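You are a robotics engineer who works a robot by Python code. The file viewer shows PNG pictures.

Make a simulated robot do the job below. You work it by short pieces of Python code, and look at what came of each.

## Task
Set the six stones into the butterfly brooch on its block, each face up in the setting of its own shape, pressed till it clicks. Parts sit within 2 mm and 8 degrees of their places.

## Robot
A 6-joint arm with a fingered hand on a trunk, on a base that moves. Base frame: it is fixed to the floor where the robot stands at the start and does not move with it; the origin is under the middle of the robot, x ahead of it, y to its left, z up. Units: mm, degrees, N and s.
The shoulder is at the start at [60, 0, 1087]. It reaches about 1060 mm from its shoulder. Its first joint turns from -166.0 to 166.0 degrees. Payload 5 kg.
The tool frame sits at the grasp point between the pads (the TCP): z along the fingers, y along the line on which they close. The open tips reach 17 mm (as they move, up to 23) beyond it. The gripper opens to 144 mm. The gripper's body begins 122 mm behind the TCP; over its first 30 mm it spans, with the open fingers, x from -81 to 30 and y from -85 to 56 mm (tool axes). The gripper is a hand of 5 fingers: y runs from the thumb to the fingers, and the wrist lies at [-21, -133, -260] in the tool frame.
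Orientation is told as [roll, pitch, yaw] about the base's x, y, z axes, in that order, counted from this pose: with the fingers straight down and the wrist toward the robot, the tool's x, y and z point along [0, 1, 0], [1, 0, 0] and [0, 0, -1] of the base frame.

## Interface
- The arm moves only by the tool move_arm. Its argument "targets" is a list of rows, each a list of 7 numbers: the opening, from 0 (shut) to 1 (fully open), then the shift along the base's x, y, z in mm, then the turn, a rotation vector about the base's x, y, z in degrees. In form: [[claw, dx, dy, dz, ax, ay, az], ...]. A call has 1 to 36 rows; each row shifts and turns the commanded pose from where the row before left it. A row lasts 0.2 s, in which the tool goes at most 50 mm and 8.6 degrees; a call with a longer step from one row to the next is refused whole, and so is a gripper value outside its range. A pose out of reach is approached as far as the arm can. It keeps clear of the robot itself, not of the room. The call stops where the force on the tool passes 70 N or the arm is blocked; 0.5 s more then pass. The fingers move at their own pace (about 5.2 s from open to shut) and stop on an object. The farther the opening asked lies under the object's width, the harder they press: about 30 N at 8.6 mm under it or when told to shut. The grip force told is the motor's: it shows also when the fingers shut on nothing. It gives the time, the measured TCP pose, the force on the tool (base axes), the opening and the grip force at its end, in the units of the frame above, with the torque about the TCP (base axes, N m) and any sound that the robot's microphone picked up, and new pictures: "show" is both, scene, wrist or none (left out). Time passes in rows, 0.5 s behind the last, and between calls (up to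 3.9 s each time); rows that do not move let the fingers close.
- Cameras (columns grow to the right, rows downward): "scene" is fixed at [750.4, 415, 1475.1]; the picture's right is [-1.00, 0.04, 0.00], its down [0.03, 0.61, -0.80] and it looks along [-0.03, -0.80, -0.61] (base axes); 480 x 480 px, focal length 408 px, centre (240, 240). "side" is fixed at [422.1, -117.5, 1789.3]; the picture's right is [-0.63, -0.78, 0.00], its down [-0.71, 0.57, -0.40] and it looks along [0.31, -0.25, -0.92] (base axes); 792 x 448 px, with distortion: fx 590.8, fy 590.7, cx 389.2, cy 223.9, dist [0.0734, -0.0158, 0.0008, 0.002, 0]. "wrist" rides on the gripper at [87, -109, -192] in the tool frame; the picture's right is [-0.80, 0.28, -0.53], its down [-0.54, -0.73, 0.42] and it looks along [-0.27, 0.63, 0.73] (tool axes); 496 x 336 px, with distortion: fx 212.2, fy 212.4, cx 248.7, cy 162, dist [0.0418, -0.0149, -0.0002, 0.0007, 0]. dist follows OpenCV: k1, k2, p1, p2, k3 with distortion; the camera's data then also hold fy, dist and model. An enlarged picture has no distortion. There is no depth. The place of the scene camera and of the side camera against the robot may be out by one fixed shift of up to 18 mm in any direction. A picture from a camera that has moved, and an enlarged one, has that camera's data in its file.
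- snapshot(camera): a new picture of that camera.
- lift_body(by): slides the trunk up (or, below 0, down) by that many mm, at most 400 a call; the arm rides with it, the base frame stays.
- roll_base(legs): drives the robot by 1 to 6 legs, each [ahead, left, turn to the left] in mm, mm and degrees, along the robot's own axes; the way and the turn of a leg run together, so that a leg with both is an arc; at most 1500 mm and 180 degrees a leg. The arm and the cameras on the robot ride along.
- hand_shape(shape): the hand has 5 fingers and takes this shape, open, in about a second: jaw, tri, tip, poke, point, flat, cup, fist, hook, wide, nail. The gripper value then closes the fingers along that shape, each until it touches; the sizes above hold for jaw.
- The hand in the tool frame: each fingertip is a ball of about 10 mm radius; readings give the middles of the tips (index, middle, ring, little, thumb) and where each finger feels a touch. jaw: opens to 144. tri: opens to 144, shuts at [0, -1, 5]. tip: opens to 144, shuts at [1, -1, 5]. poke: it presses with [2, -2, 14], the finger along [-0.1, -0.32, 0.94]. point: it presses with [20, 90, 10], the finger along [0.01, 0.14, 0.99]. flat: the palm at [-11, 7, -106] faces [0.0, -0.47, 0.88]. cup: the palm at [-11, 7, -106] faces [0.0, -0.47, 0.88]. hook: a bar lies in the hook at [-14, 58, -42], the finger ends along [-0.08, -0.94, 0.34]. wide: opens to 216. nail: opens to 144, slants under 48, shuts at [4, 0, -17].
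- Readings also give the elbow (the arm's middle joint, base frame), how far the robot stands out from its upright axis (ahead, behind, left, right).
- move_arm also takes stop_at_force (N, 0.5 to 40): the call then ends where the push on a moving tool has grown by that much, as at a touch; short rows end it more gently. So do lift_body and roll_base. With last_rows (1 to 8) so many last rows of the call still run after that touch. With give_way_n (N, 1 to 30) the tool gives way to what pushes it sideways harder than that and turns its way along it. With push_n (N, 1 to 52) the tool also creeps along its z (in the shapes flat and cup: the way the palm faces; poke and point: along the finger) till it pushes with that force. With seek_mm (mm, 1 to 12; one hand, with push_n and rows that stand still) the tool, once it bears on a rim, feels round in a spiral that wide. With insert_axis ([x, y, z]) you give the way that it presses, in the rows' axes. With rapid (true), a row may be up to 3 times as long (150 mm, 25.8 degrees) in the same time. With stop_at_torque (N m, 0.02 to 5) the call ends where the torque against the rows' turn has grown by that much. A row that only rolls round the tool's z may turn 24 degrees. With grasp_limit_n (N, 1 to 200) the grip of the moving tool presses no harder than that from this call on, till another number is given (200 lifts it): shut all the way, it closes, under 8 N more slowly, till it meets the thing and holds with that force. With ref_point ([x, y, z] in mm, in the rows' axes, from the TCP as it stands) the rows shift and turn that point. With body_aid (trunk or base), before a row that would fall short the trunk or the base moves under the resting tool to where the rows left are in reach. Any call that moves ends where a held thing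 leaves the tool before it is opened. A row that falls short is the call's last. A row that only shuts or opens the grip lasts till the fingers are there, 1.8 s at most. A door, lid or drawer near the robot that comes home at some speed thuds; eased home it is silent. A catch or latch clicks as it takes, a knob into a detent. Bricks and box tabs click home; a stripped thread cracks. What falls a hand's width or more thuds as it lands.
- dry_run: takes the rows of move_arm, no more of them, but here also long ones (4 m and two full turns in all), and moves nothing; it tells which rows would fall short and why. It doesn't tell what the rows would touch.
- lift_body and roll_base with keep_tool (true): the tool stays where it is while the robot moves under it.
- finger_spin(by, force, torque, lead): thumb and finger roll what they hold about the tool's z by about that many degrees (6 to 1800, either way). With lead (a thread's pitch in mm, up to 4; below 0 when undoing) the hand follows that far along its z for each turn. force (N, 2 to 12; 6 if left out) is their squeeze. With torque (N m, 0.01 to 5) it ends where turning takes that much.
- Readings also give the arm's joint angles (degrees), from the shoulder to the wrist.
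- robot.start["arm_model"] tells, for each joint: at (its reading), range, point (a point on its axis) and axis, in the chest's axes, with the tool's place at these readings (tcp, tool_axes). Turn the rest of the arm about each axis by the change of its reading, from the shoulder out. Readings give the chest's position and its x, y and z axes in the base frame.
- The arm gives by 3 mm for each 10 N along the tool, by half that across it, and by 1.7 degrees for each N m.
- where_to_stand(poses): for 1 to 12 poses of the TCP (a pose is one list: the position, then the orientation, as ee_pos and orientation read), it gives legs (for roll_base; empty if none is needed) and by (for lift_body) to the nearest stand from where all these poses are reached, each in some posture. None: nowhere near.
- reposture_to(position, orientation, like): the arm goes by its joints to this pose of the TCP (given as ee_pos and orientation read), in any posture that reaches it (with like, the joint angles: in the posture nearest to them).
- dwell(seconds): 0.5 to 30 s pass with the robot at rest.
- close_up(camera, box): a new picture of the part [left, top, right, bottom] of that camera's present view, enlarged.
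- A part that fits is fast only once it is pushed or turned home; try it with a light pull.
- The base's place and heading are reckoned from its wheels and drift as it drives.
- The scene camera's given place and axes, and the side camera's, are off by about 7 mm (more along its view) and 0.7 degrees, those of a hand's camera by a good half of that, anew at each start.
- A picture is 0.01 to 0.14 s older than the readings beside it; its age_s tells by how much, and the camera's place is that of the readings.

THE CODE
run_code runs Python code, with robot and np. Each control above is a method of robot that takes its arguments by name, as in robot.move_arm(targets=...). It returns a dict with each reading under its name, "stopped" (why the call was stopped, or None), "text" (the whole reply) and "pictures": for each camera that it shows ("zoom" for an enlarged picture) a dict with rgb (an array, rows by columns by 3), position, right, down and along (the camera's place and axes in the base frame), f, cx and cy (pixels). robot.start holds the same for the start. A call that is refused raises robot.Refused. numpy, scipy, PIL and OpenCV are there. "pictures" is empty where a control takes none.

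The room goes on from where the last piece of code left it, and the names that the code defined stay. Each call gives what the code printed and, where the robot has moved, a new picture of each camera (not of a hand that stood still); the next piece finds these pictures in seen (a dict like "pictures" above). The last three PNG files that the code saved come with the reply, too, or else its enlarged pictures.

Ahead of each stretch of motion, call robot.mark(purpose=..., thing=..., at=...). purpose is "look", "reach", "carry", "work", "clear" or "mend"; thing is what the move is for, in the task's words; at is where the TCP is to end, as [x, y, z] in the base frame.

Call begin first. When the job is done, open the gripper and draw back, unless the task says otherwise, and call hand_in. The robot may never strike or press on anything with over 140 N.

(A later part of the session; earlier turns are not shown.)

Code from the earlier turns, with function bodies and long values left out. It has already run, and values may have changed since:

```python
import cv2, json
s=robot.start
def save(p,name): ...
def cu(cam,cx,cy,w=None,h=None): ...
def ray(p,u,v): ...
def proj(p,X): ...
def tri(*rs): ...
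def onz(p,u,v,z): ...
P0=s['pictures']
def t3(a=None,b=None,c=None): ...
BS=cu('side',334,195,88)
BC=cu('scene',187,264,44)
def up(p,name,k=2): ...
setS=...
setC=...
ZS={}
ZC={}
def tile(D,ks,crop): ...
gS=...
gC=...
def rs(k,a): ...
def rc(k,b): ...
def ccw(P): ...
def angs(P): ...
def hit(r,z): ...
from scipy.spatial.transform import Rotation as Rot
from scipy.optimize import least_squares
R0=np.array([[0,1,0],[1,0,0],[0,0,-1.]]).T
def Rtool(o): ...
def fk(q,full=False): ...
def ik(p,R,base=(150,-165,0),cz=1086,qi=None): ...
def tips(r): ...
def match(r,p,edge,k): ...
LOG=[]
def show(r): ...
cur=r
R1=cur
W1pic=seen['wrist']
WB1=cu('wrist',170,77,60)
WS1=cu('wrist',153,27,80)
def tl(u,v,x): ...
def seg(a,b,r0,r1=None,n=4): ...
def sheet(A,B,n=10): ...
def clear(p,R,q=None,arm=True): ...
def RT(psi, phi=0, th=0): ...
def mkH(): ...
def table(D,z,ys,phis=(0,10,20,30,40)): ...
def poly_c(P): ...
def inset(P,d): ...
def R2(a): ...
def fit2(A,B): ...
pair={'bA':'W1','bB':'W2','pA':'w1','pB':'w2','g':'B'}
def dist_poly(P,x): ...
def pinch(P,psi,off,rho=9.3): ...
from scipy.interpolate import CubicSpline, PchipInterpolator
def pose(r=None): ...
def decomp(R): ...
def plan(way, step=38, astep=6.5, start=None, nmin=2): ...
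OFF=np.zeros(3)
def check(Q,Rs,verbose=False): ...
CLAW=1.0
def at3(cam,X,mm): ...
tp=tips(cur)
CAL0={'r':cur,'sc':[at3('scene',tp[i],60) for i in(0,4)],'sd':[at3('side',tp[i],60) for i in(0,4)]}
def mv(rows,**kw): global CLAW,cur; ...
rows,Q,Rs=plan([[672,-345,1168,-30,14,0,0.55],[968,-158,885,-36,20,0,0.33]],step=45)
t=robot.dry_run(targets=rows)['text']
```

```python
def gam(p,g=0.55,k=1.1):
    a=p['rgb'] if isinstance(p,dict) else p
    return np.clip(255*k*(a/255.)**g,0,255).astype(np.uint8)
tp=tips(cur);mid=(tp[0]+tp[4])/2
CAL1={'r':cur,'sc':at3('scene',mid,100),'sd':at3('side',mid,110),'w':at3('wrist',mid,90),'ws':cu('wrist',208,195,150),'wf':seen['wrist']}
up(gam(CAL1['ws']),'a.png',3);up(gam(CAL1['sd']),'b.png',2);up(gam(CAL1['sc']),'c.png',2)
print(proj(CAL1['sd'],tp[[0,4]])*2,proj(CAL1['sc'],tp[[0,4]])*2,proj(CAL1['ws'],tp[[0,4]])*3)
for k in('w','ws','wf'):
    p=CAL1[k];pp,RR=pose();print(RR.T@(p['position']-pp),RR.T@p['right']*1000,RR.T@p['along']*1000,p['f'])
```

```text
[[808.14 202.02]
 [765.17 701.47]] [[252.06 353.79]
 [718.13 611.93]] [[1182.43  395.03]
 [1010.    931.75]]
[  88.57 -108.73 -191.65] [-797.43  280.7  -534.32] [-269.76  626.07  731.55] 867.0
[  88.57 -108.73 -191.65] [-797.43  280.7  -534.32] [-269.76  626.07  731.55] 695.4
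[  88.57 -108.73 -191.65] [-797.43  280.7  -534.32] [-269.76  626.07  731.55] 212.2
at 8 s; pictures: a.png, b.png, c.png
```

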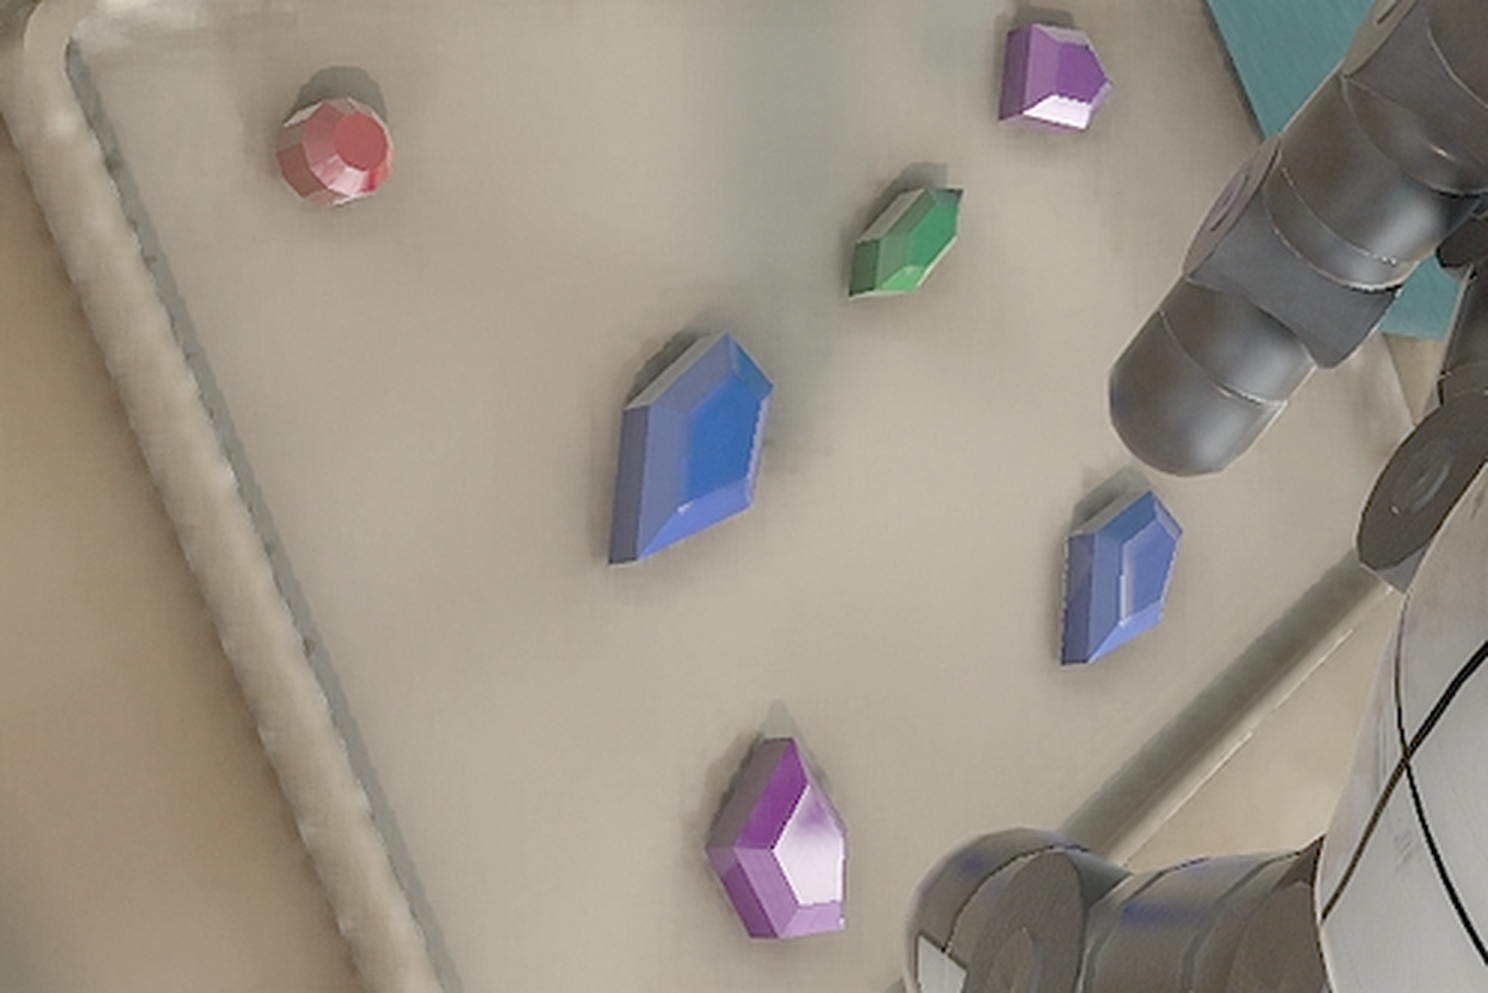

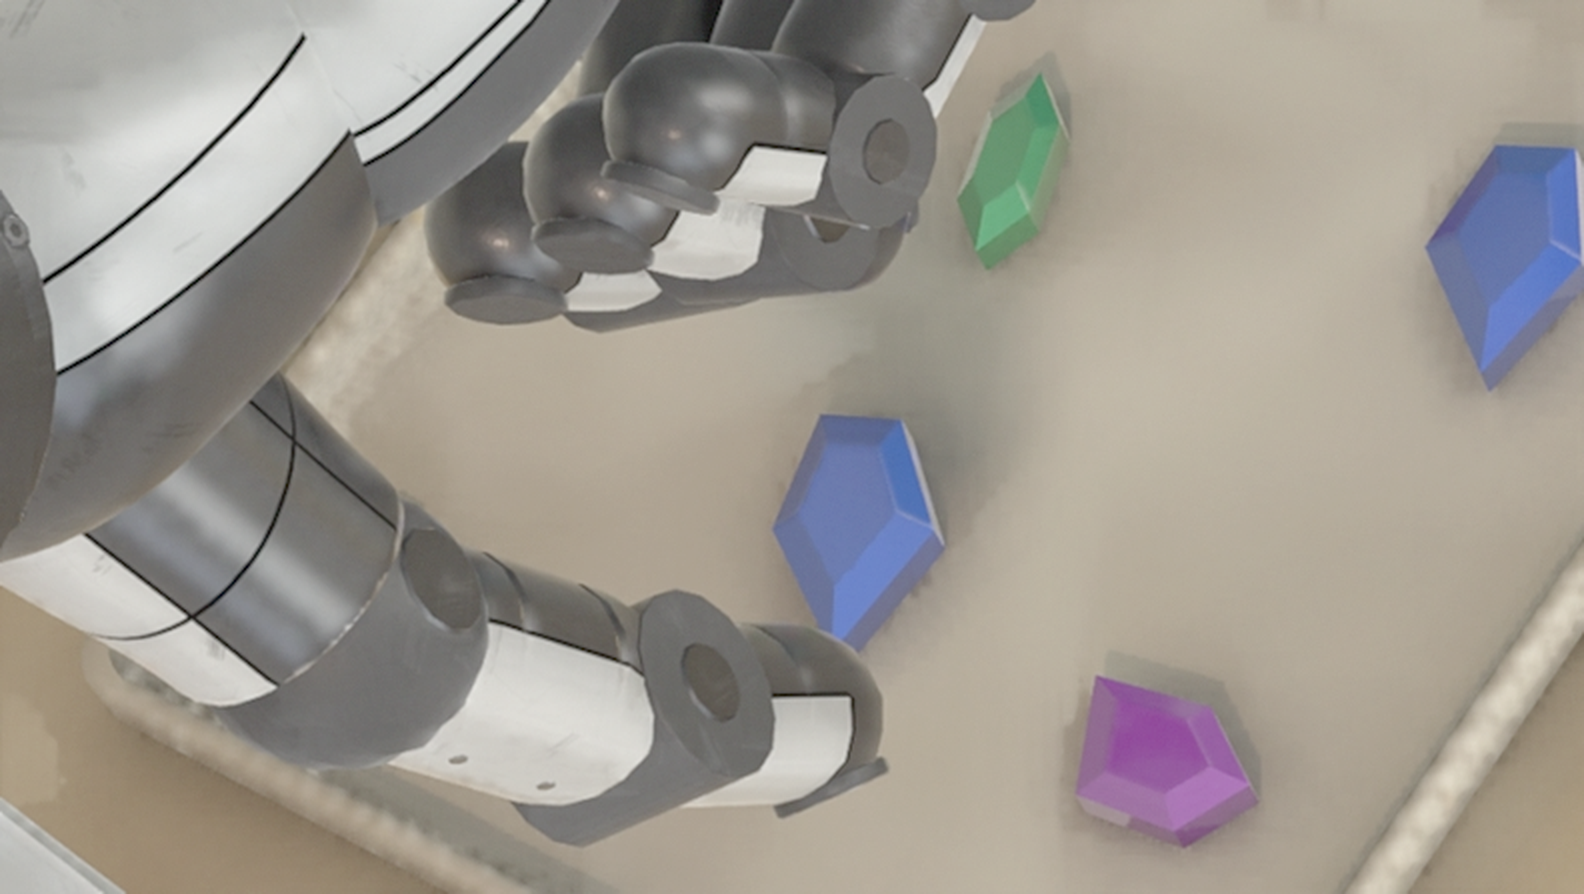

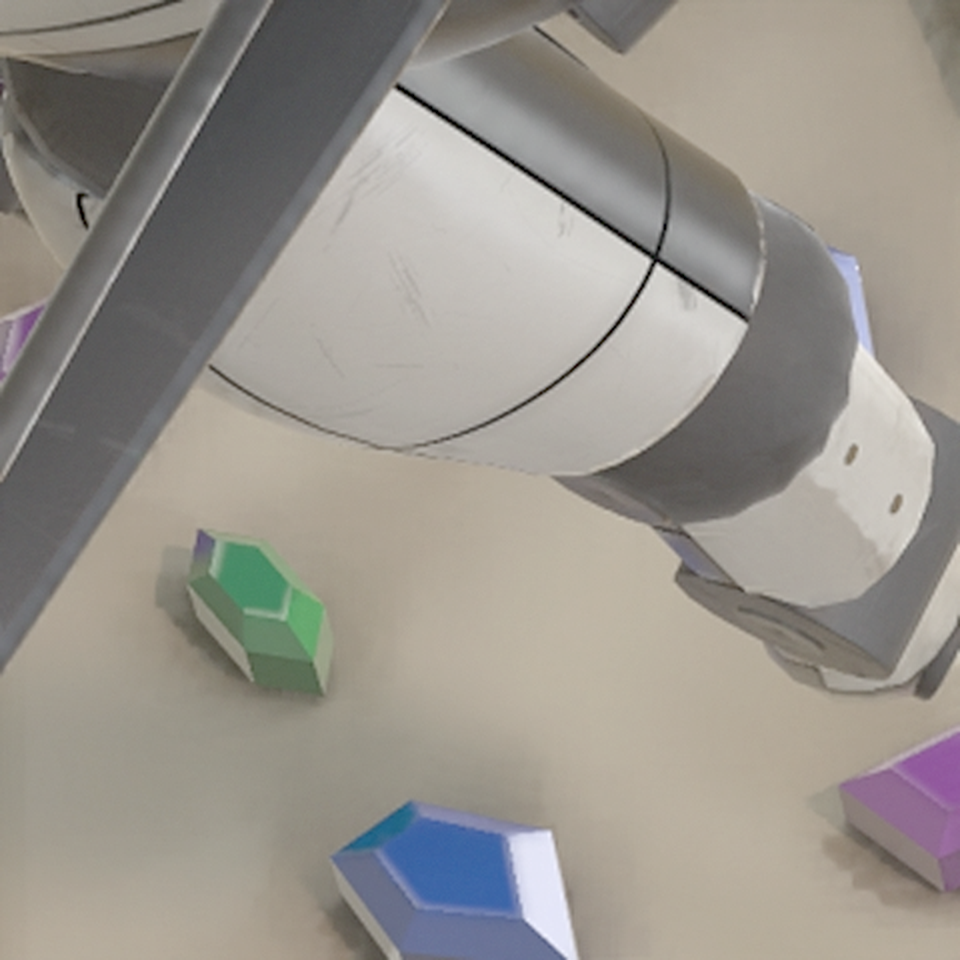

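```python
def camR(p):
    M=np.array([p['right'],p['down'],p['along']]).T;U,_,V=np.linalg.svd(M);return U@V
for r,p in((s,P0['wrist']),(R1,W1pic),(cur,CAL1['wf'])):
    pp,RR=pose(r);print(RR.T@(p['position']-pp),np.degrees(Rot.from_matrix(RR.T@camR(p)).as_rotvec()))
    a,b=fk(np.array(r['joint angles']));C=np.array(r['chest axes']).T
    print('  fk',C@a+r['chest position'],Rot.from_matrix(C@b@R0.T).as_euler('xyz',degrees=True),r['ee_pos'],r['orientation'],r['chest axes'])
sn=robot.snapshot(camera='wrist');print({k:v for k,v in sn.items() if k!='pictures'},sn['pictures']['wrist']['position'],CAL1['wf']['position'])
CAL1['sc2']=at3('scene',tp[4]+[-14,0,0],60)
im=np.hstack([gam(CAL0['sc'][0]),gam(CAL0['sc'][1]),gam(CAL1['sc2'])]);save(im,'a.png')
up(gam(CAL1['w']),'b.png',3)
up(np.vstack([gam(WB1),gam(WS1)]),'c.png',2);print(WB1['rgb'].shape)
```

```text
[  87.  -110.2 -192.2] [-34.9   45.95 142.25]
  fk [ 293.58 -402.86 1110.83] [-0.    0.07 -0.01] [294.4, -403.1, 1111.4] [0.0, 0.0, 0.0] [[1.0, 0.0, 0.0], [0.0, 1.0, 0.0006], [0.0, -0.0006, 1.0]]
[  86.94 -110.35 -192.55] [-35.    45.89 142.16]
  fk [ 453.96 -568.77 1111.63] [-0.    0.01 -0.05] [453.5, -567.6, 1110.9] [0.1, 0.0, -0.1] [[1.0, -0.001, 0.0], [0.001, 1.0, 0.0007], [0.0, -0.0007, 1.0]]
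[  88.57 -108.73 -191.65] [-35.17  45.91 142.42]
  fk [ 968.55 -155.79  885.61] [-20.25   0.18 -35.79] [968.1, -157.6, 886.2] [-20.3, 0.2, -35.7] [[1.0, -0.0011, -0.0018], [0.0011, 1.0, -0.0007], [0.0018, 0.0007, 1.0]]
{'stopped': None, 'text': 'taken', 'taken': ''} [ 967.5   27.  1035.6] [ 967.5   27.  1035.6]
(331, 496, 3)
at 8 s; pictures: a.png, b.png, c.png
```

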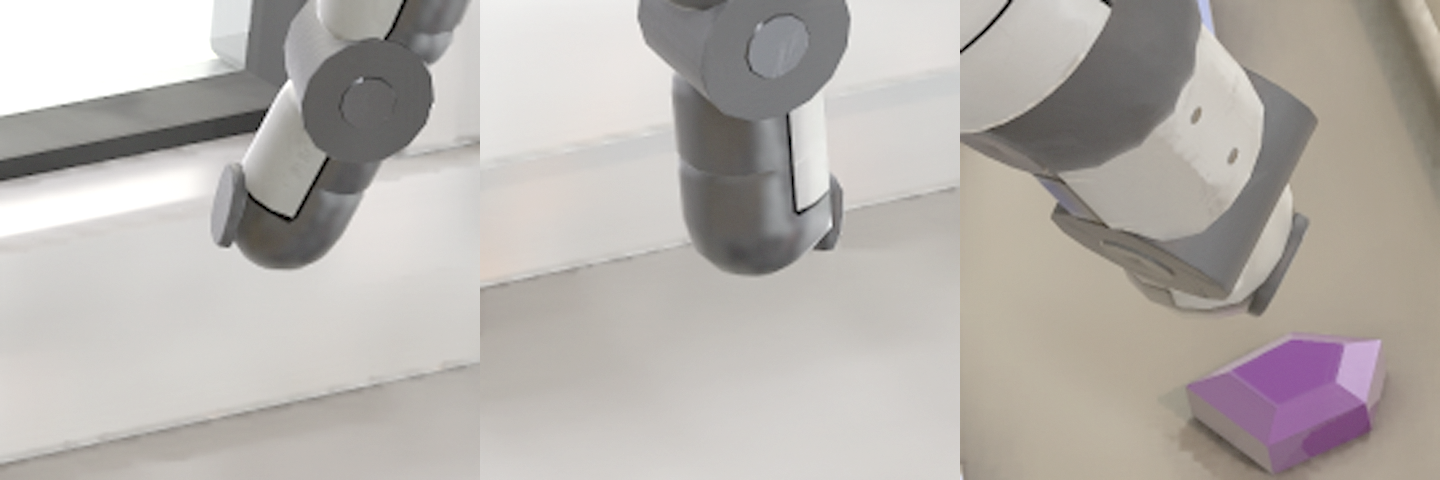

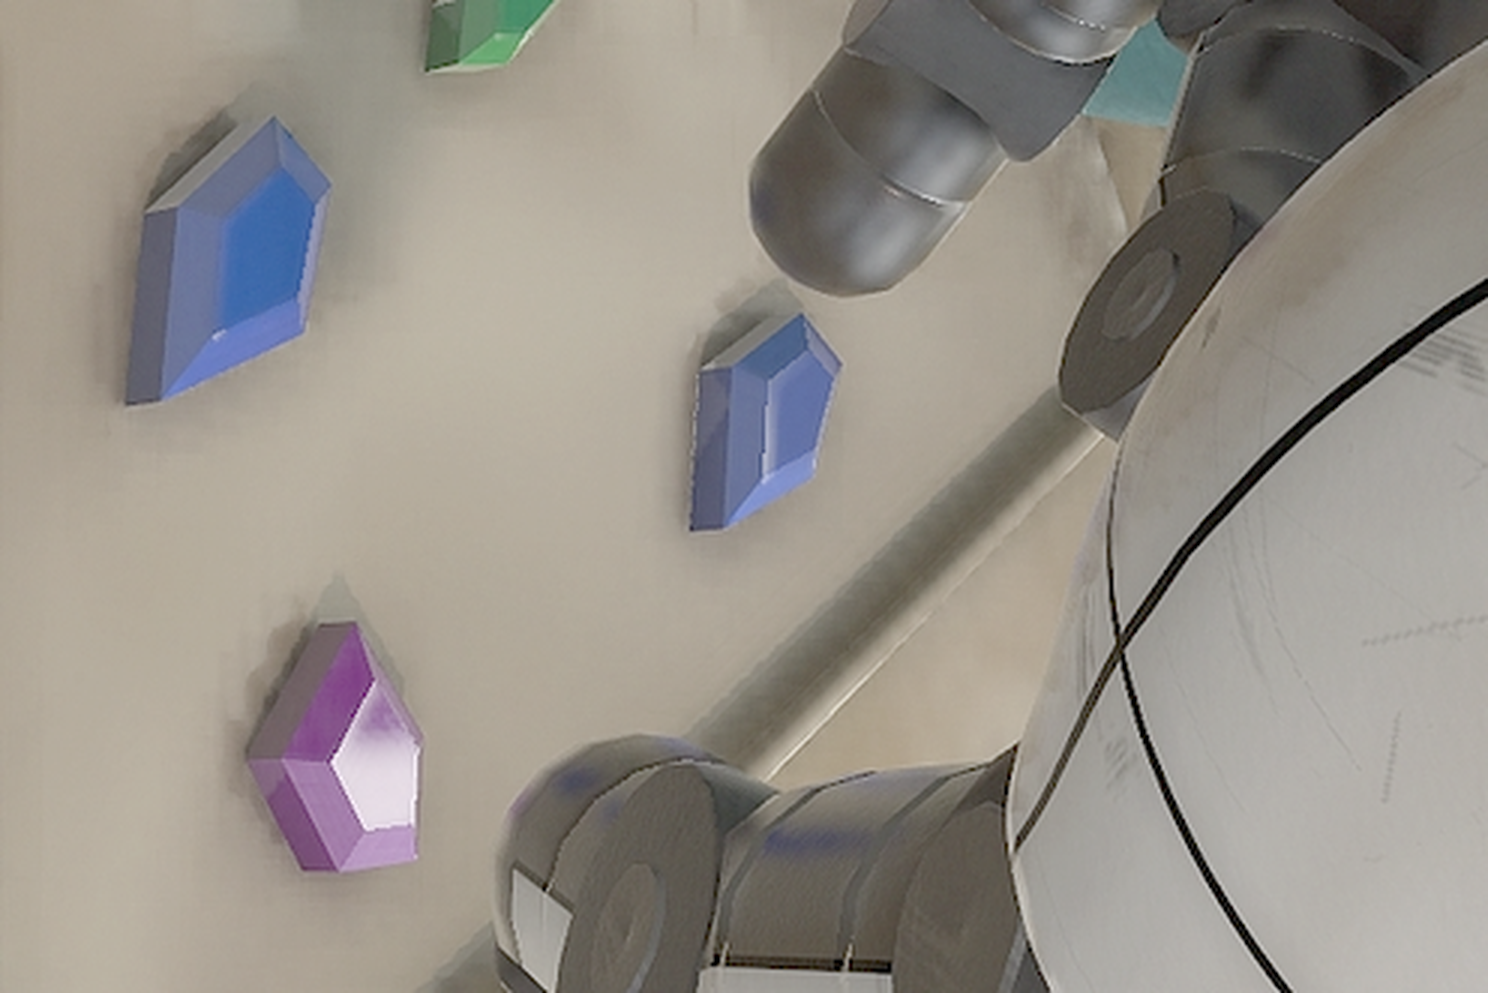

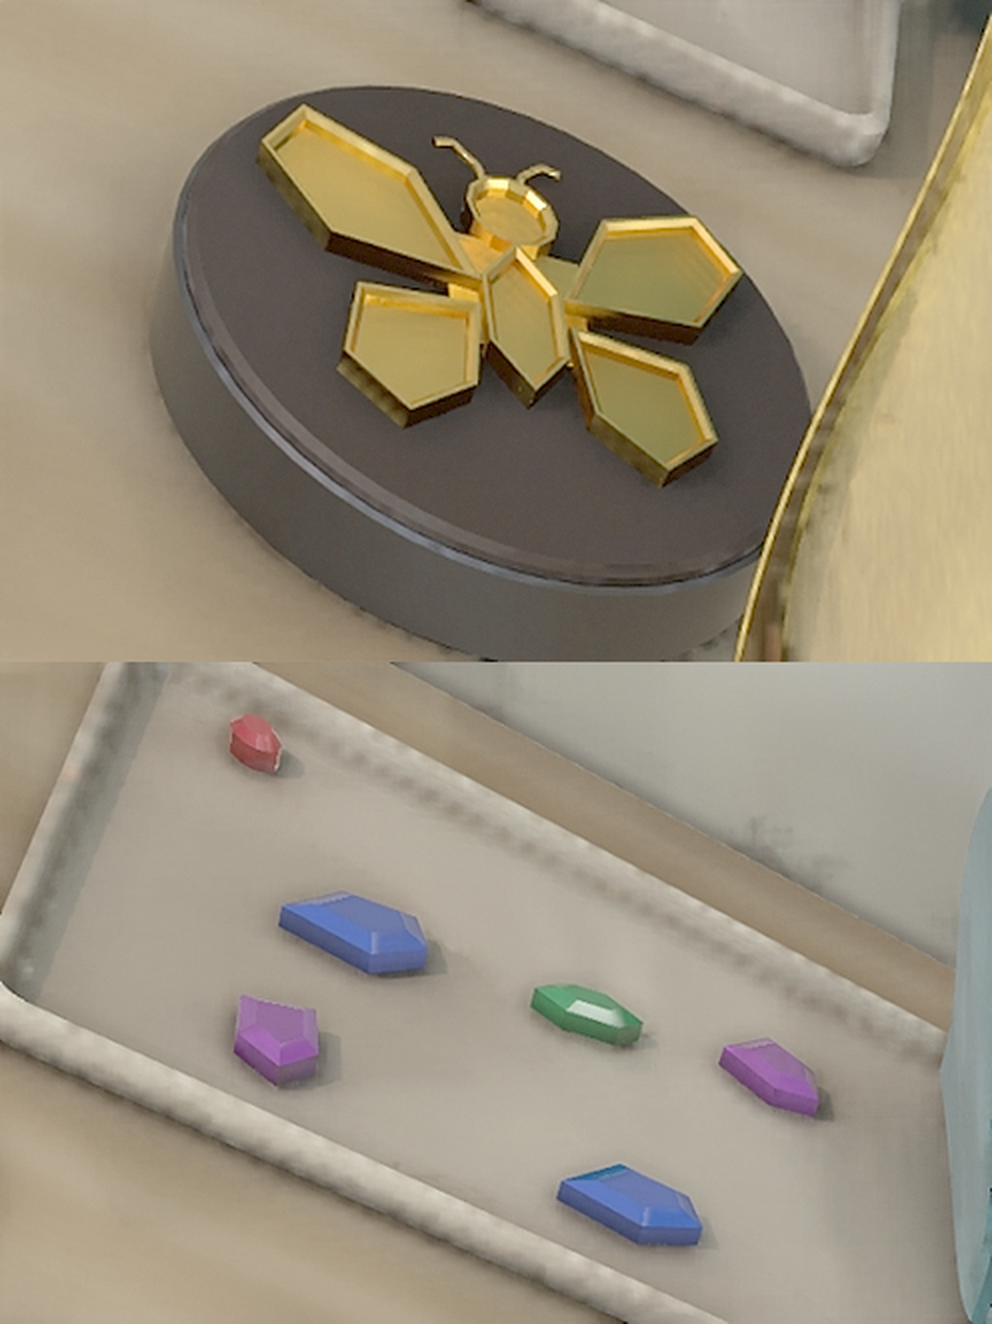

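```python
def corr(p,x,about=None):
    q=dict(p);R=Rot.from_rotvec(np.radians(x[3:6])).as_matrix();M=R@camR(p)
    q['right'],q['down'],q['along']=M.T
    pos=np.array(p['position'],float)
    q['position']=pos+x[:3] if about is None else R@(pos-about)+about+x[:3]
    return q
CT=np.array([87.3,-109.8,-192.1]);CR=Rot.from_rotvec(np.radians([-35.0,45.92,142.27])).as_matrix()
def wcam(p,m,pp,RR):
    q=dict(p);M=RR@Rot.from_rotvec(np.radians(m[3:6])).as_matrix()@CR
    q['right'],q['down'],q['along']=M.T;q['position']=pp+RR@(CT+m[:3]);return q
OBS=[]  # (cam, pose index, pic, point name, u, v)
for k in setS:
    for i,(a,b) in enumerate(zip(setS[k],setC[k])):
        OBS+=[('side',0,BS,(k,i),a[0]/2,a[1]/2),('scene',0,BC,(k,i),b[0]/3,b[1]/3)]
for k in gS:
    for i,(a,b) in enumerate(zip(gS[k],gC[k])):
        OBS+=[('side',0,ZS[k],(k,i),a[0]%480+156,a[1]%480),('scene',0,ZC[k],(k,i),b[0]%480,b[1]%480)]
for k,L in {'W1':[(563,305),(599,217),(696,214),(743,269),(698,329)],'W2':[(480,278),(415,167),(303,103),(259,144),(332,236)],'w1':[(572,327),(687,364),(718,439),(668,472),(596,412)],'w2':[(478,300),(356,281),(342,350),(412,411),(479,384)],'B':[(516,244),(557,288),(569,355),(532,393),(492,344),(482,278)],'H':[(512,210)]}.items():
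    for i,a in enumerate(L): OBS.append(('wrist',0,WB1,(k,i),a[0]/2,a[1]/2))
for k,a in {'bA':(282,905),'bB':(560,1181),'pB':(240,995),'pA':(722,1046),'r':(255,721)}.items(): OBS.append(('wrist',0,WS1,(k,0),a[0]/2,(a[1]-662)/2))
for k,L in {'bA':[(636,560),(649,406),(727,333),(774,386),(751,505)],'bB':[(1087,662),(1098,533),(1151,490),(1183,532),(1161,621)],'pB':[(792,738),(736,848),(778,938),(845,929),(846,829)],'pA':[(1023,119),(1033,23),(1086,31),(1111,86),(1086,128)],'g':[(875,292),(883,238),(929,188),(963,188)],'r':[(359,141)]}.items():
    for i,a in enumerate(L): OBS.append(('wrist',1,CAL1['ws'],(k,i),a[0]/3,a[1]/3))
BALL=[] # cam, pose, pic, finger, u, v (outline)
for cam,pi,pic,fi,k,L in[('scene',0,CAL0['sc'][0],0,1,[(245,253),(288,269),(325,256),(345,228)]),('scene',0,CAL0['sc'][1],4,1,[(201,205),(222,253),(275,275),(315,262)]),
 ('side',0,CAL0['sd'][0],0,1,[(340,205),(355,247),(410,276)]),('side',0,CAL0['sd'][1],4,1,[(321,205),(340,256),(410,287)]),
 ('side',1,CAL1['sd'],4,2,[(790,623),(858,653),(884,720),(770,805)]),('scene',1,CAL1['sc2'],4,1,[(168,275),(190,300),(250,316),(330,230)]),
 ('wrist',1,CAL1['w'],0,3,[(750,195),(757,235),(790,277),(845,296),(890,288),(925,257)]),('wrist',1,CAL1['w'],4,3,[(495,890),(507,815),(560,760),(645,734),(690,740)])]:
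    for a in L: BALL.append((cam,pi,pic,fi,a[0]/k,a[1]/k))
POSES=[R1,cur]
def bundle(extra=None):
    names=sorted({o[3] for o in OBS});NP=len(POSES)
    def unpack(x):
        ps=[]
        for i,r in enumerate(POSES):
            pp,RR=pose(r);d=x[20+6*i:26+6*i];ps.append((pp+d[:3],Rot.from_rotvec(np.radians(d[3:])).as_matrix()@RR))
        cache={}
        def cam(c,pi,pic):
            if id(pic) not in cache:
                cache[id(pic)]=corr(pic,x[0:6]) if c=='scene' else corr(pic,x[6:12]) if c=='side' else wcam(pic,x[12:18],*ps[pi])
            return cache[id(pic)]
        return ps,cam
    def f(x,out=False):
        ps,cam=unpack(x);rays={n:[] for n in names}
        for c,pi,pic,n,u,v in OBS: rays[n].append(ray(cam(c,pi,pic),u,v))
        X={n:tri(*rays[n])[0] for n in names}
        r1=np.concatenate([np.cross(X[n]-o,d) for n in names for o,d in rays[n]])
        r2=[]
        for c,pi,pic,fi,u,v in BALL:
            o,d=ray(cam(c,pi,pic),u,v);T=ps[pi][0]+ps[pi][1]@np.array(POSES[pi]['fingertips'][fi])
            r2.append(np.linalg.norm(np.cross(T-o,d))-(9.8+x[18] if fi==0 else 11.3+x[19]))
        zb=np.array([X[n][2] for n in names if n[0] in setS]);zs=np.array([X[n][2] for n in names if n[0] in pair])
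        pr=np.r_[x[0:3]/10,x[3:6]/.6,x[6:9]/10,x[9:12]/.6,x[12:15]/3,x[15:18]/.4,x[18:20]/.3,(x[20:].reshape(-1,6)/[.6,.6,.6,.15,.15,.15]).ravel()]
        if out: return X,r1,np.array(r2),zb,zs,ps
        return np.r_[r1/.2,np.array(r2)/.3,(zb-zb.mean())/.25,(zs-zs.mean())/.4,pr]
    sol=least_squares(f,np.zeros(20+6*NP),loss='soft_l1',f_scale=2,max_nfev=25)
    X,r1,r2,zb,zs,ps=f(sol.x,True)
    print('scene',sol.x[:6],'side',sol.x[6:12],'wrist',sol.x[12:18],'rad',sol.x[18:20]);print(sol.x[20:].reshape(-1,6))
    print('rms',r1.std(),r2.std(),'rim z',zb.mean(),zb.std(),'girdle z',zs.mean(),zs.std())
    return sol.x,X
XC,XP=bundle()
for k in list(gS)+list(setS): print(k,np.mean([XP[n] for n in XP if n[0]==k],0))
```

```text
scene [ 9.64  4.9   7.94  0.4  -0.52 -0.25] side [ 0.23  3.42  0.5   0.02 -0.11 -0.26] wrist [ 1.86  2.88  3.99 -0.03 -0.4   0.12] rad [-0.37 -0.07]
[[ 0.   -0.3   0.46 -0.06 -0.15 -0.07]
 [-0.03  0.26 -0.5  -0.06 -0.05 -0.02]]
rms 0.6043177829903785 0.2755709868416903 rim z 833.3077709759121 0.3286284558194553 girdle z 812.0284538485795 0.5000931597912741
pA [1061.91 -246.46  811.79]
g [1029.81 -206.28  812.15]
bB [ 977.94 -252.65  811.88]
bA [ 998.76 -162.14  811.89]
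pB [ 941.89 -172.97  812.41]
r [1032.72 -108.97  814.86]
W1 [ 885.59 -348.11  833.25]
W2 [ 854.94 -304.75  833.29]
w1 [ 853.78 -362.77  833.23]
w2 [ 830.44 -329.74  833.42]
B [ 853.03 -338.45  833.33]
H [ 873.31 -324.23  833.38]
at 8 s; pictures: none, as the robot has not moved
```

```python
def getcam(c,pi,pic,x=None):
    x=XC if x is None else x
    if c=='scene': return corr(pic,x[0:6])
    if c=='side': return corr(pic,x[6:12])
    pp,RR=pose(POSES[pi]);d=x[20+6*pi:26+6*pi]
    return wcam(pic,x[12:18],pp+d[:3],Rot.from_rotvec(np.radians(d[3:])).as_matrix()@RR)
def resid(th=0.45):
    for c,pi,pic,n,u,v in OBS:
        o,d=ray(getcam(c,pi,pic),u,v);e=np.linalg.norm(np.cross(XP[n]-o,d))
        if e>th: print(c,pi,n,round(e,2),proj(getcam(c,pi,pic),XP[n])[0]-[u,v])
resid()
```

```text
side 0 ('B', 5) 0.54 [ 2.68 -0.32]
side 0 ('pA', 0) 0.68 [4.55 3.77]
side 0 ('g', 2) 0.63 [-2.15 -5.01]
side 0 ('pB', 0) 5.0 [-24.67  36.85]
scene 0 ('pB', 0) 3.05 [17.78 14.54]
wrist 0 ('B', 3) 0.51 [ 1.32 -0.67]
wrist 0 ('pB', 0) 11.11 [24.42 -1.55]
wrist 1 ('pB', 0) 4.0 [-4.64  9.44]
at 8 s; pictures: none, as the robot has not moved
```

```python
OBS=[o for o in OBS if not(o[0]=='wrist' and o[1]==0 and o[3]==('pB',0))]
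XC,XP=bundle();resid()
for k in list(gS)+list(setS): print(k,np.mean([XP[n] for n in XP if n[0]==k],0))
```

```text
scene [10.49  4.77  9.    0.46 -0.46 -0.27] side [ 0.61  1.85  1.19  0.12 -0.07 -0.25] wrist [ 1.85  2.77  3.82 -0.   -0.41  0.08] rad [-0.33 -0.12]
[[-0.08 -0.39  0.64 -0.05 -0.16 -0.06]
 [ 0.04  0.37 -0.69 -0.05 -0.03 -0.06]]
rms 0.11754051022909713 0.26058956699649355 rim z 833.3081546982867 0.32930859747386104 girdle z 811.9331820145994 0.28113738135727717
side 0 ('B', 5) 0.52 [ 2.61 -0.25]
side 0 ('pA', 0) 0.67 [3.95 4.28]
side 0 ('g', 2) 0.63 [-2.15 -4.99]
wrist 0 ('B', 3) 0.51 [ 1.33 -0.65]
pA [1061.78 -246.09  811.74]
g [1029.71 -205.93  812.13]
bB [ 977.82 -252.31  811.84]
bA [ 998.67 -161.79  811.92]
pB [ 942.49 -173.61  811.99]
r [1032.56 -108.54  814.96]
W1 [ 885.42 -347.78  833.25]
W2 [ 854.77 -304.44  833.3 ]
w1 [ 853.61 -362.46  833.23]
w2 [ 830.28 -329.44  833.41]
B [ 852.86 -338.14  833.33]
H [ 873.14 -323.9   833.38]
at 8 s; pictures: none, as the robot has not moved
```

```python
from scipy.ndimage import map_coordinates, gaussian_filter
OFF=np.array([12,-1.5,-8.5]);BASE=(161-12,-165.5+1.5,0)
def ring(k): return ccw([XP[(k,i)] for i in range(len(gS[k] if k in gS else setS[k]))])
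def canon(P):
    c=poly_c(P);a=np.degrees(np.arctan2(*(P[0]-c)[::-1]));return (P-c)@R2(-a).T,c,a
def mirror(P): return ccw(P*[1,-1])
def avg(Ps):
    out=[Ps[0]]
    for P in Ps[1:]:
        th,_=fit2(P,Ps[0]);out.append((P-P.mean(0))@R2(th).T+Ps[0].mean(0))
    return canon(np.mean(out,0))[0]
M={}
M['bA']=avg([canon(ring('bA'))[0],mirror(canon(ring('bB'))[0])]);M['bB']=mirror(M['bA'])
M['pB']=avg([canon(ring('pB'))[0],mirror(canon(ring('pA'))[0])]);M['pA']=mirror(M['pB'])
M['g']=np.array([(14.3,0),(6.9,5),(-6.9,5),(-14.3,0),(-6.9,-5),(6.9,-5)])
M['r']=5.6*np.c_[np.cos(np.arange(12)*np.pi/6),np.sin(np.arange(12)*np.pi/6)]
SH={k:[6.1,2.8,0.58] for k in M}
def mesh(P,sh):
    n=len(P);V=np.vstack([np.c_[P,np.zeros(n)],np.c_[P,np.full(n,sh[0])],np.c_[P*sh[2],np.full(n,sh[0]+sh[1])]])
    F=[list(range(n))[::-1],list(range(2*n,3*n))]
    for i in range(n):
        j=(i+1)%n;F+=[[i,j,n+j,n+i],[n+i,n+j,2*n+j,2*n+i]]
    return V,F
def T6(V,x): return V@(Rot.from_rotvec(np.radians([x[4],x[5],0]))*Rot.from_euler('z',x[3],degrees=True)).as_matrix().T+x[:3]
def visedges(V,F,cam):
    cnt={}
    for f in F:
        nrm=np.cross(V[f[1]]-V[f[0]],V[f[2]]-V[f[1]]);w=cam['position']-V[f[0]]
        if nrm@w>0:
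            for a,b in zip(f,f[1:]+f[:1]): cnt[(min(a,b),max(a,b))]=cnt.get((min(a,b),max(a,b)),0)+1
    return [(a,b,c==1) for (a,b),c in cnt.items()]
def feat(cam):
    if 'lab' not in cam:
        a=(255*(cam['rgb']/255.)**0.6).astype(np.uint8);L=cv2.cvtColor(a,cv2.COLOR_RGB2LAB).astype(float)*[0.7,1.3,1.3]
        cam['lab']=np.dstack([gaussian_filter(L[...,i],0.8) for i in range(3)])
    return cam['lab']
def occluded(cam,X,occ):
    if occ is None: return np.zeros(len(X),bool)
    D=X-cam['position'];L=np.linalg.norm(D,axis=1);D=D/L[:,None];C=occ[:,:3]-cam['position']
    t=D@C.T;d2=(C*C).sum(1)[None]-t*t
    return ((d2<(occ[:,3]+0.6)**2)&(t-np.sqrt(np.maximum(occ[:,3]**2-d2,0))<L[:,None]+0.5)).any(1)
def search(cam,V,E,rng,occ=None):
    L=feat(cam);out=[];ppm=cam['f']/((V.mean(0)-cam['position'])@cam['along']);U=proj(cam,V)
    rr=max(rng*ppm,2.0);S=np.arange(-rr,rr+.01,.25)
    for a,b,sil in E:
        e=U[b]-U[a];l=np.linalg.norm(e)
        if l<5: continue
        nn=np.array([-e[1],e[0]])/l;ts=np.linspace(.15,.85,max(2,int(l/ppm/0.9)))
        ts=ts[~occluded(cam,V[a]+np.outer(ts,V[b]-V[a]),occ)]
        for t in ts:
            c=U[a]+t*e;Pn=c+np.outer(S,nn)
            if Pn.min()<2 or Pn[:,0].max()>L.shape[1]-3 or Pn[:,1].max()>L.shape[0]-3: continue
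            pr=np.mean([[map_coordinates(L[...,i],[Pn[:,1]+o*e[1]/l,Pn[:,0]+o*e[0]/l],order=1) for i in range(3)] for o in(-1.5,0,1.5)],0)
            g=np.linalg.norm(gaussian_filter(pr,(0,2),order=(0,1),mode='nearest'),axis=0)*4
            i=(g*np.exp(-.5*(S/(rr*.9))**2)).argmax()
            if g[i]<1.5 or i<2 or i>len(S)-3: continue
            out.append((a,b,t,*Pn[i],*nn,min(g[i]/8,1)*(1 if sil else .6)/ppm))
    return np.array(out).reshape(-1,8)
def eres(cam,V,m):
    if len(m)==0: return np.zeros(0)
    a=m[:,0].astype(int);b=m[:,1].astype(int);X=V[a]+(V[b]-V[a])*m[:,2:3]
    return ((proj(cam,X)-m[:,3:5])*m[:,5:7]).sum(1)*m[:,7]
def efit(cams,Vf,Ef,x0,sig,rngs=(1.5,1,.6,.4),occ=None,xp=None):
    x=np.array(x0,float);sig=np.array(sig,float);xp=x.copy() if xp is None else np.array(xp,float)
    for rng in rngs:
        ms=[search(c,Vf(x,i),Ef(Vf(x,i),c),rng,occ) for i,c in enumerate(cams)]
        f=lambda d:np.r_[np.concatenate([eres(c,Vf(x+d,i),m) for i,(c,m) in enumerate(zip(cams,ms))])/0.15]
        def g(d):
            r=f(d);k=max(rng/.15/3,1);return np.r_[np.sign(r)*k*np.sqrt(np.log1p((r/k)**2)),(x+d-xp)/sig]
        d=least_squares(g,np.zeros(len(x))).x;res=f(d)*.15;x=x+d
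    return x,(round(float(np.median(np.abs(res))),3),[len(m) for m in ms])
def draw(cam,items,k=2,g=0.6,crop=None):
    im=cv2.resize(gam(cam,g),None,fx=k,fy=k,interpolation=cv2.INTER_CUBIC);allU=[]
    for V,E,col in items:
        U=(proj(cam,V)+.5)*k-.5;allU.append(U)
        for a,b,*_ in E: cv2.line(im,tuple((U[a]*16).astype(int).tolist()),tuple((U[b]*16).astype(int).tolist()),col,1,cv2.LINE_AA,4)
    if crop:
        c=allU[0].mean(0).astype(int);im=np.pad(im,((crop,crop),(crop,crop),(0,0)))[max(c[1]+crop//2,0):,max(c[0]+crop//2,0):][:crop,:crop]
        im=np.pad(im,((0,crop-im.shape[0]),(0,crop-im.shape[1]),(0,0)))
    return im
ST={};tiles=[]
for k in M:
    if k=='r': x0=[*XP[('r',0)][:2],805.9,0,0,0]
    else:
        P=ring(k);th,_=fit2(M[k],P);x0=[*poly_c(P),805.8,th,0,0]
    cams=[getcam('side',0,ZS[k]),getcam('scene',0,ZC[k]),getcam('wrist',1,CAL1['ws'])]
    n=len(M[k]);F=mesh(M[k],SH[k])[1]
    def shp(x):
        if k=='r': return M[k]*(1+x[15]/5.6)
        if k=='g': a,b,c=14.3+x[15],6.9+x[16],5+x[17];return np.array([(a,0),(b,c),(-b,c),(-a,0),(-b,-c),(b,-c)])
        return M[k]+x[15:].reshape(n,2)
    ns={'r':1,'g':3}.get(k,10)
    Vf=lambda x,i:T6(mesh(shp(x),x[6:9])[0],x[:6])+(0 if i==2 else x[9+3*i:12+3*i])
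    best=None
    for dy in((0,10,20) if k=='r' else (0,)):
        x1=np.r_[x0,SH[k],np.zeros(6+ns)];x1[3]+=dy
        x,info=efit(cams,Vf,lambda V,c:visedges(V,F,c),x1,[1,1,.3,10 if k=='r' else 3,.3,.3,.5,.5,.05]+[.2]*6+[.4]*ns,rngs=(.9,.6,.4,.3))
        if best is None or info[0]<best[1][0]: best=(x,info)
    x,info=best
    print(k,x[:9],x[9:15],info);ST[k]=x[:6].copy()
    tiles.append(np.vstack([draw(c,[(Vf(x,i),visedges(Vf(x,i),F,c),(255,255,0))],k=(.8,1,3)[i],crop=260) for i,c in enumerate(cams)]))
    M[k]=shp(x);SH[k]=list(x[6:9])
save(np.hstack(tiles),'a.png')
for k in M: print(k,M[k].round(2).tolist()[:6])
```

```text
bA [ 998.12 -161.09  805.86  140.2     0.12   -0.21    5.88    3.07    0.58] [-0.02  0.09 -0.01  0.08 -0.11  0.13] (0.014, [202, 222, 213])
bB [ 977.72 -251.37  805.76  134.94    0.26   -0.09    5.65    2.72    0.6 ] [ 0.04  0.03  0.03  0.04 -0.18  0.2 ] (0.015, [210, 213, 198])
pB [ 943.19 -173.25  805.89   -1.15    0.23   -0.14    5.71    2.84    0.61] [-0.    0.04 -0.    0.04 -0.14  0.13] (0.017, [171, 194, 183])
pA [1061.77 -245.32  805.54  124.86    0.53    0.1     5.72    3.23    0.58] [ 0.07 -0.01  0.06 -0.11 -0.26  0.21] (0.021, [167, 163, 156])
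g [1030.11 -205.84  805.77  129.76    0.38   -0.1     5.69    2.79    0.61] [-0.09  0.07 -0.06 -0.06 -0.14  0.12] (0.016, [153, 144, 143])
r [1032.83 -108.73  806.02    2.67    0.16    0.03    5.72    2.73    0.6 ] [-0.1   0.09 -0.06  0.06 -0.1   0.1 ] (0.017, [123, 118, 107])
bA [[19.94, 0.13], [1.95, 11.3], [-14.21, 4.69], [-14.85, -6.0], [2.08, -10.14]]
bB [[20.11, 0.26], [2.16, 10.56], [-14.83, 6.32], [-14.14, -4.33], [2.05, -10.93]]
pB [[14.95, 0.11], [1.94, 11.18], [-10.39, 3.83], [-10.83, -7.35], [2.08, -9.27]]
pA [[14.72, -0.44], [1.54, 9.11], [-10.93, 7.37], [-10.31, -4.22], [1.49, -11.46]]
g [[13.92, 0.0], [6.93, 4.91], [-6.93, 4.91], [-13.92, 0.0], [-6.93, -4.91], [6.93, -4.91]]
r [[5.96, 0.0], [5.16, 2.98], [2.98, 5.16], [0.0, 5.96], [-2.98, 5.16], [-5.16, 2.98]]
at 8 s; pictures: a.png
```

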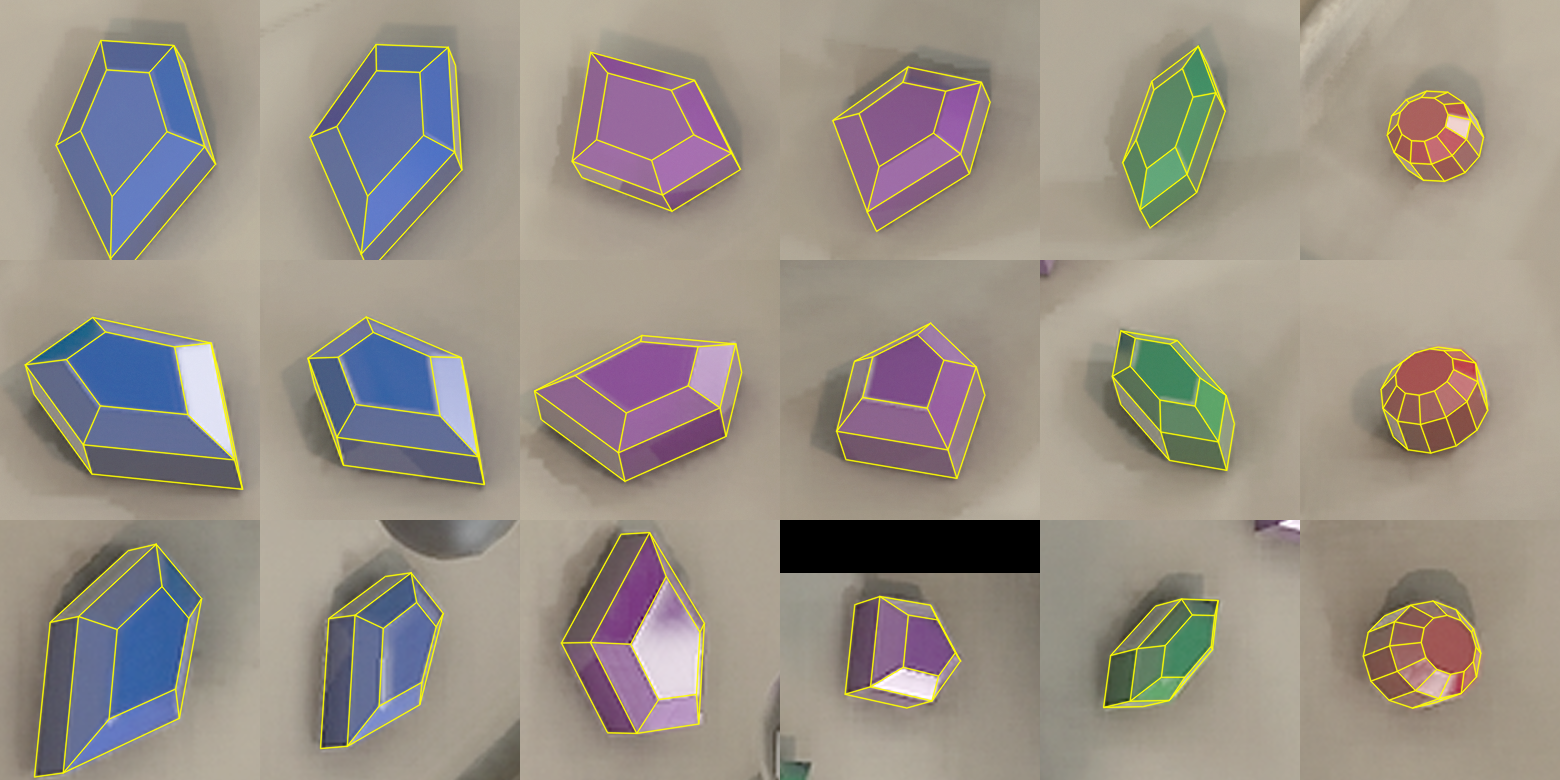

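```python
pair['r']='H'
cams=[getcam('side',0,BS),getcam('scene',0,BC),getcam('wrist',0,WB1)]
GOAL={};items=[[],[],[]]
for k,t in pair.items():
    n=len(M[k]);E=[(i,(i+1)%n,True) for i in range(n)]
    if k=='r': x0=[*XP[('H',0)][:2],833.3,GOAL['g'][3],0,0,2.0]
    else:
        P=ring(t);O=inset(M[k],-2.0);th,e=fit2(O,P);x0=[*(P.mean(0)-O.mean(0)@R2(th).T),833.3,th,0,0,2.0]
    Vf=lambda x,i:T6(np.c_[inset(M[k],-x[6]),np.zeros(n)],x[:6])
    x,info=efit(cams,Vf,lambda V,c:E,x0,[.3,.3,.2,8 if k=='r' else 1,.2,.2,.2],rngs=(.5,.4,.3))
    print(k,np.array(x0),x,info);GOAL[k]=x
    for i in range(3): items[i].append((Vf(x,i),E,(0,255,255)))
save(draw(cams[0],items[0],2),'a.png');save(draw(cams[1],items[1],2.5),'b.png')
```

```text
bA [ 884.52 -347.53  833.3   162.64    0.      0.      2.  ] [ 884.54 -347.52  833.35  162.37   -0.18    0.31    2.  ] (0.046, [104, 99, 94])
bB [ 854.35 -305.28  833.3   -91.72    0.      0.      2.  ] [ 854.47 -305.23  833.51  -92.21    0.18    0.02    1.99] (0.019, [109, 88, 113])
pA [ 853.89 -361.79  833.3    78.11    0.      0.      2.  ] [ 853.97 -361.71  833.32   78.44   -0.08    0.32    2.04] (0.042, [90, 76, 87])
pB [ 830.78 -329.14  833.3    -7.25    0.      0.      2.  ] [ 830.97 -329.09  833.5    -7.71    0.06    0.06    2.05] (0.024, [89, 82, 83])
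g [ 852.86 -338.14  833.3    36.1     0.      0.      2.  ] [ 852.82 -338.07  833.5    36.     -0.24    0.09    1.95] (0.063, [82, 74, 69])
r [ 873.14 -323.9   833.3    36.      0.      0.      2.  ] [ 873.23 -323.93  833.42   35.13   -0.13    0.02    2.03] (0.038, [47, 42, 47])
at 8 s; pictures: a.png, b.png
```

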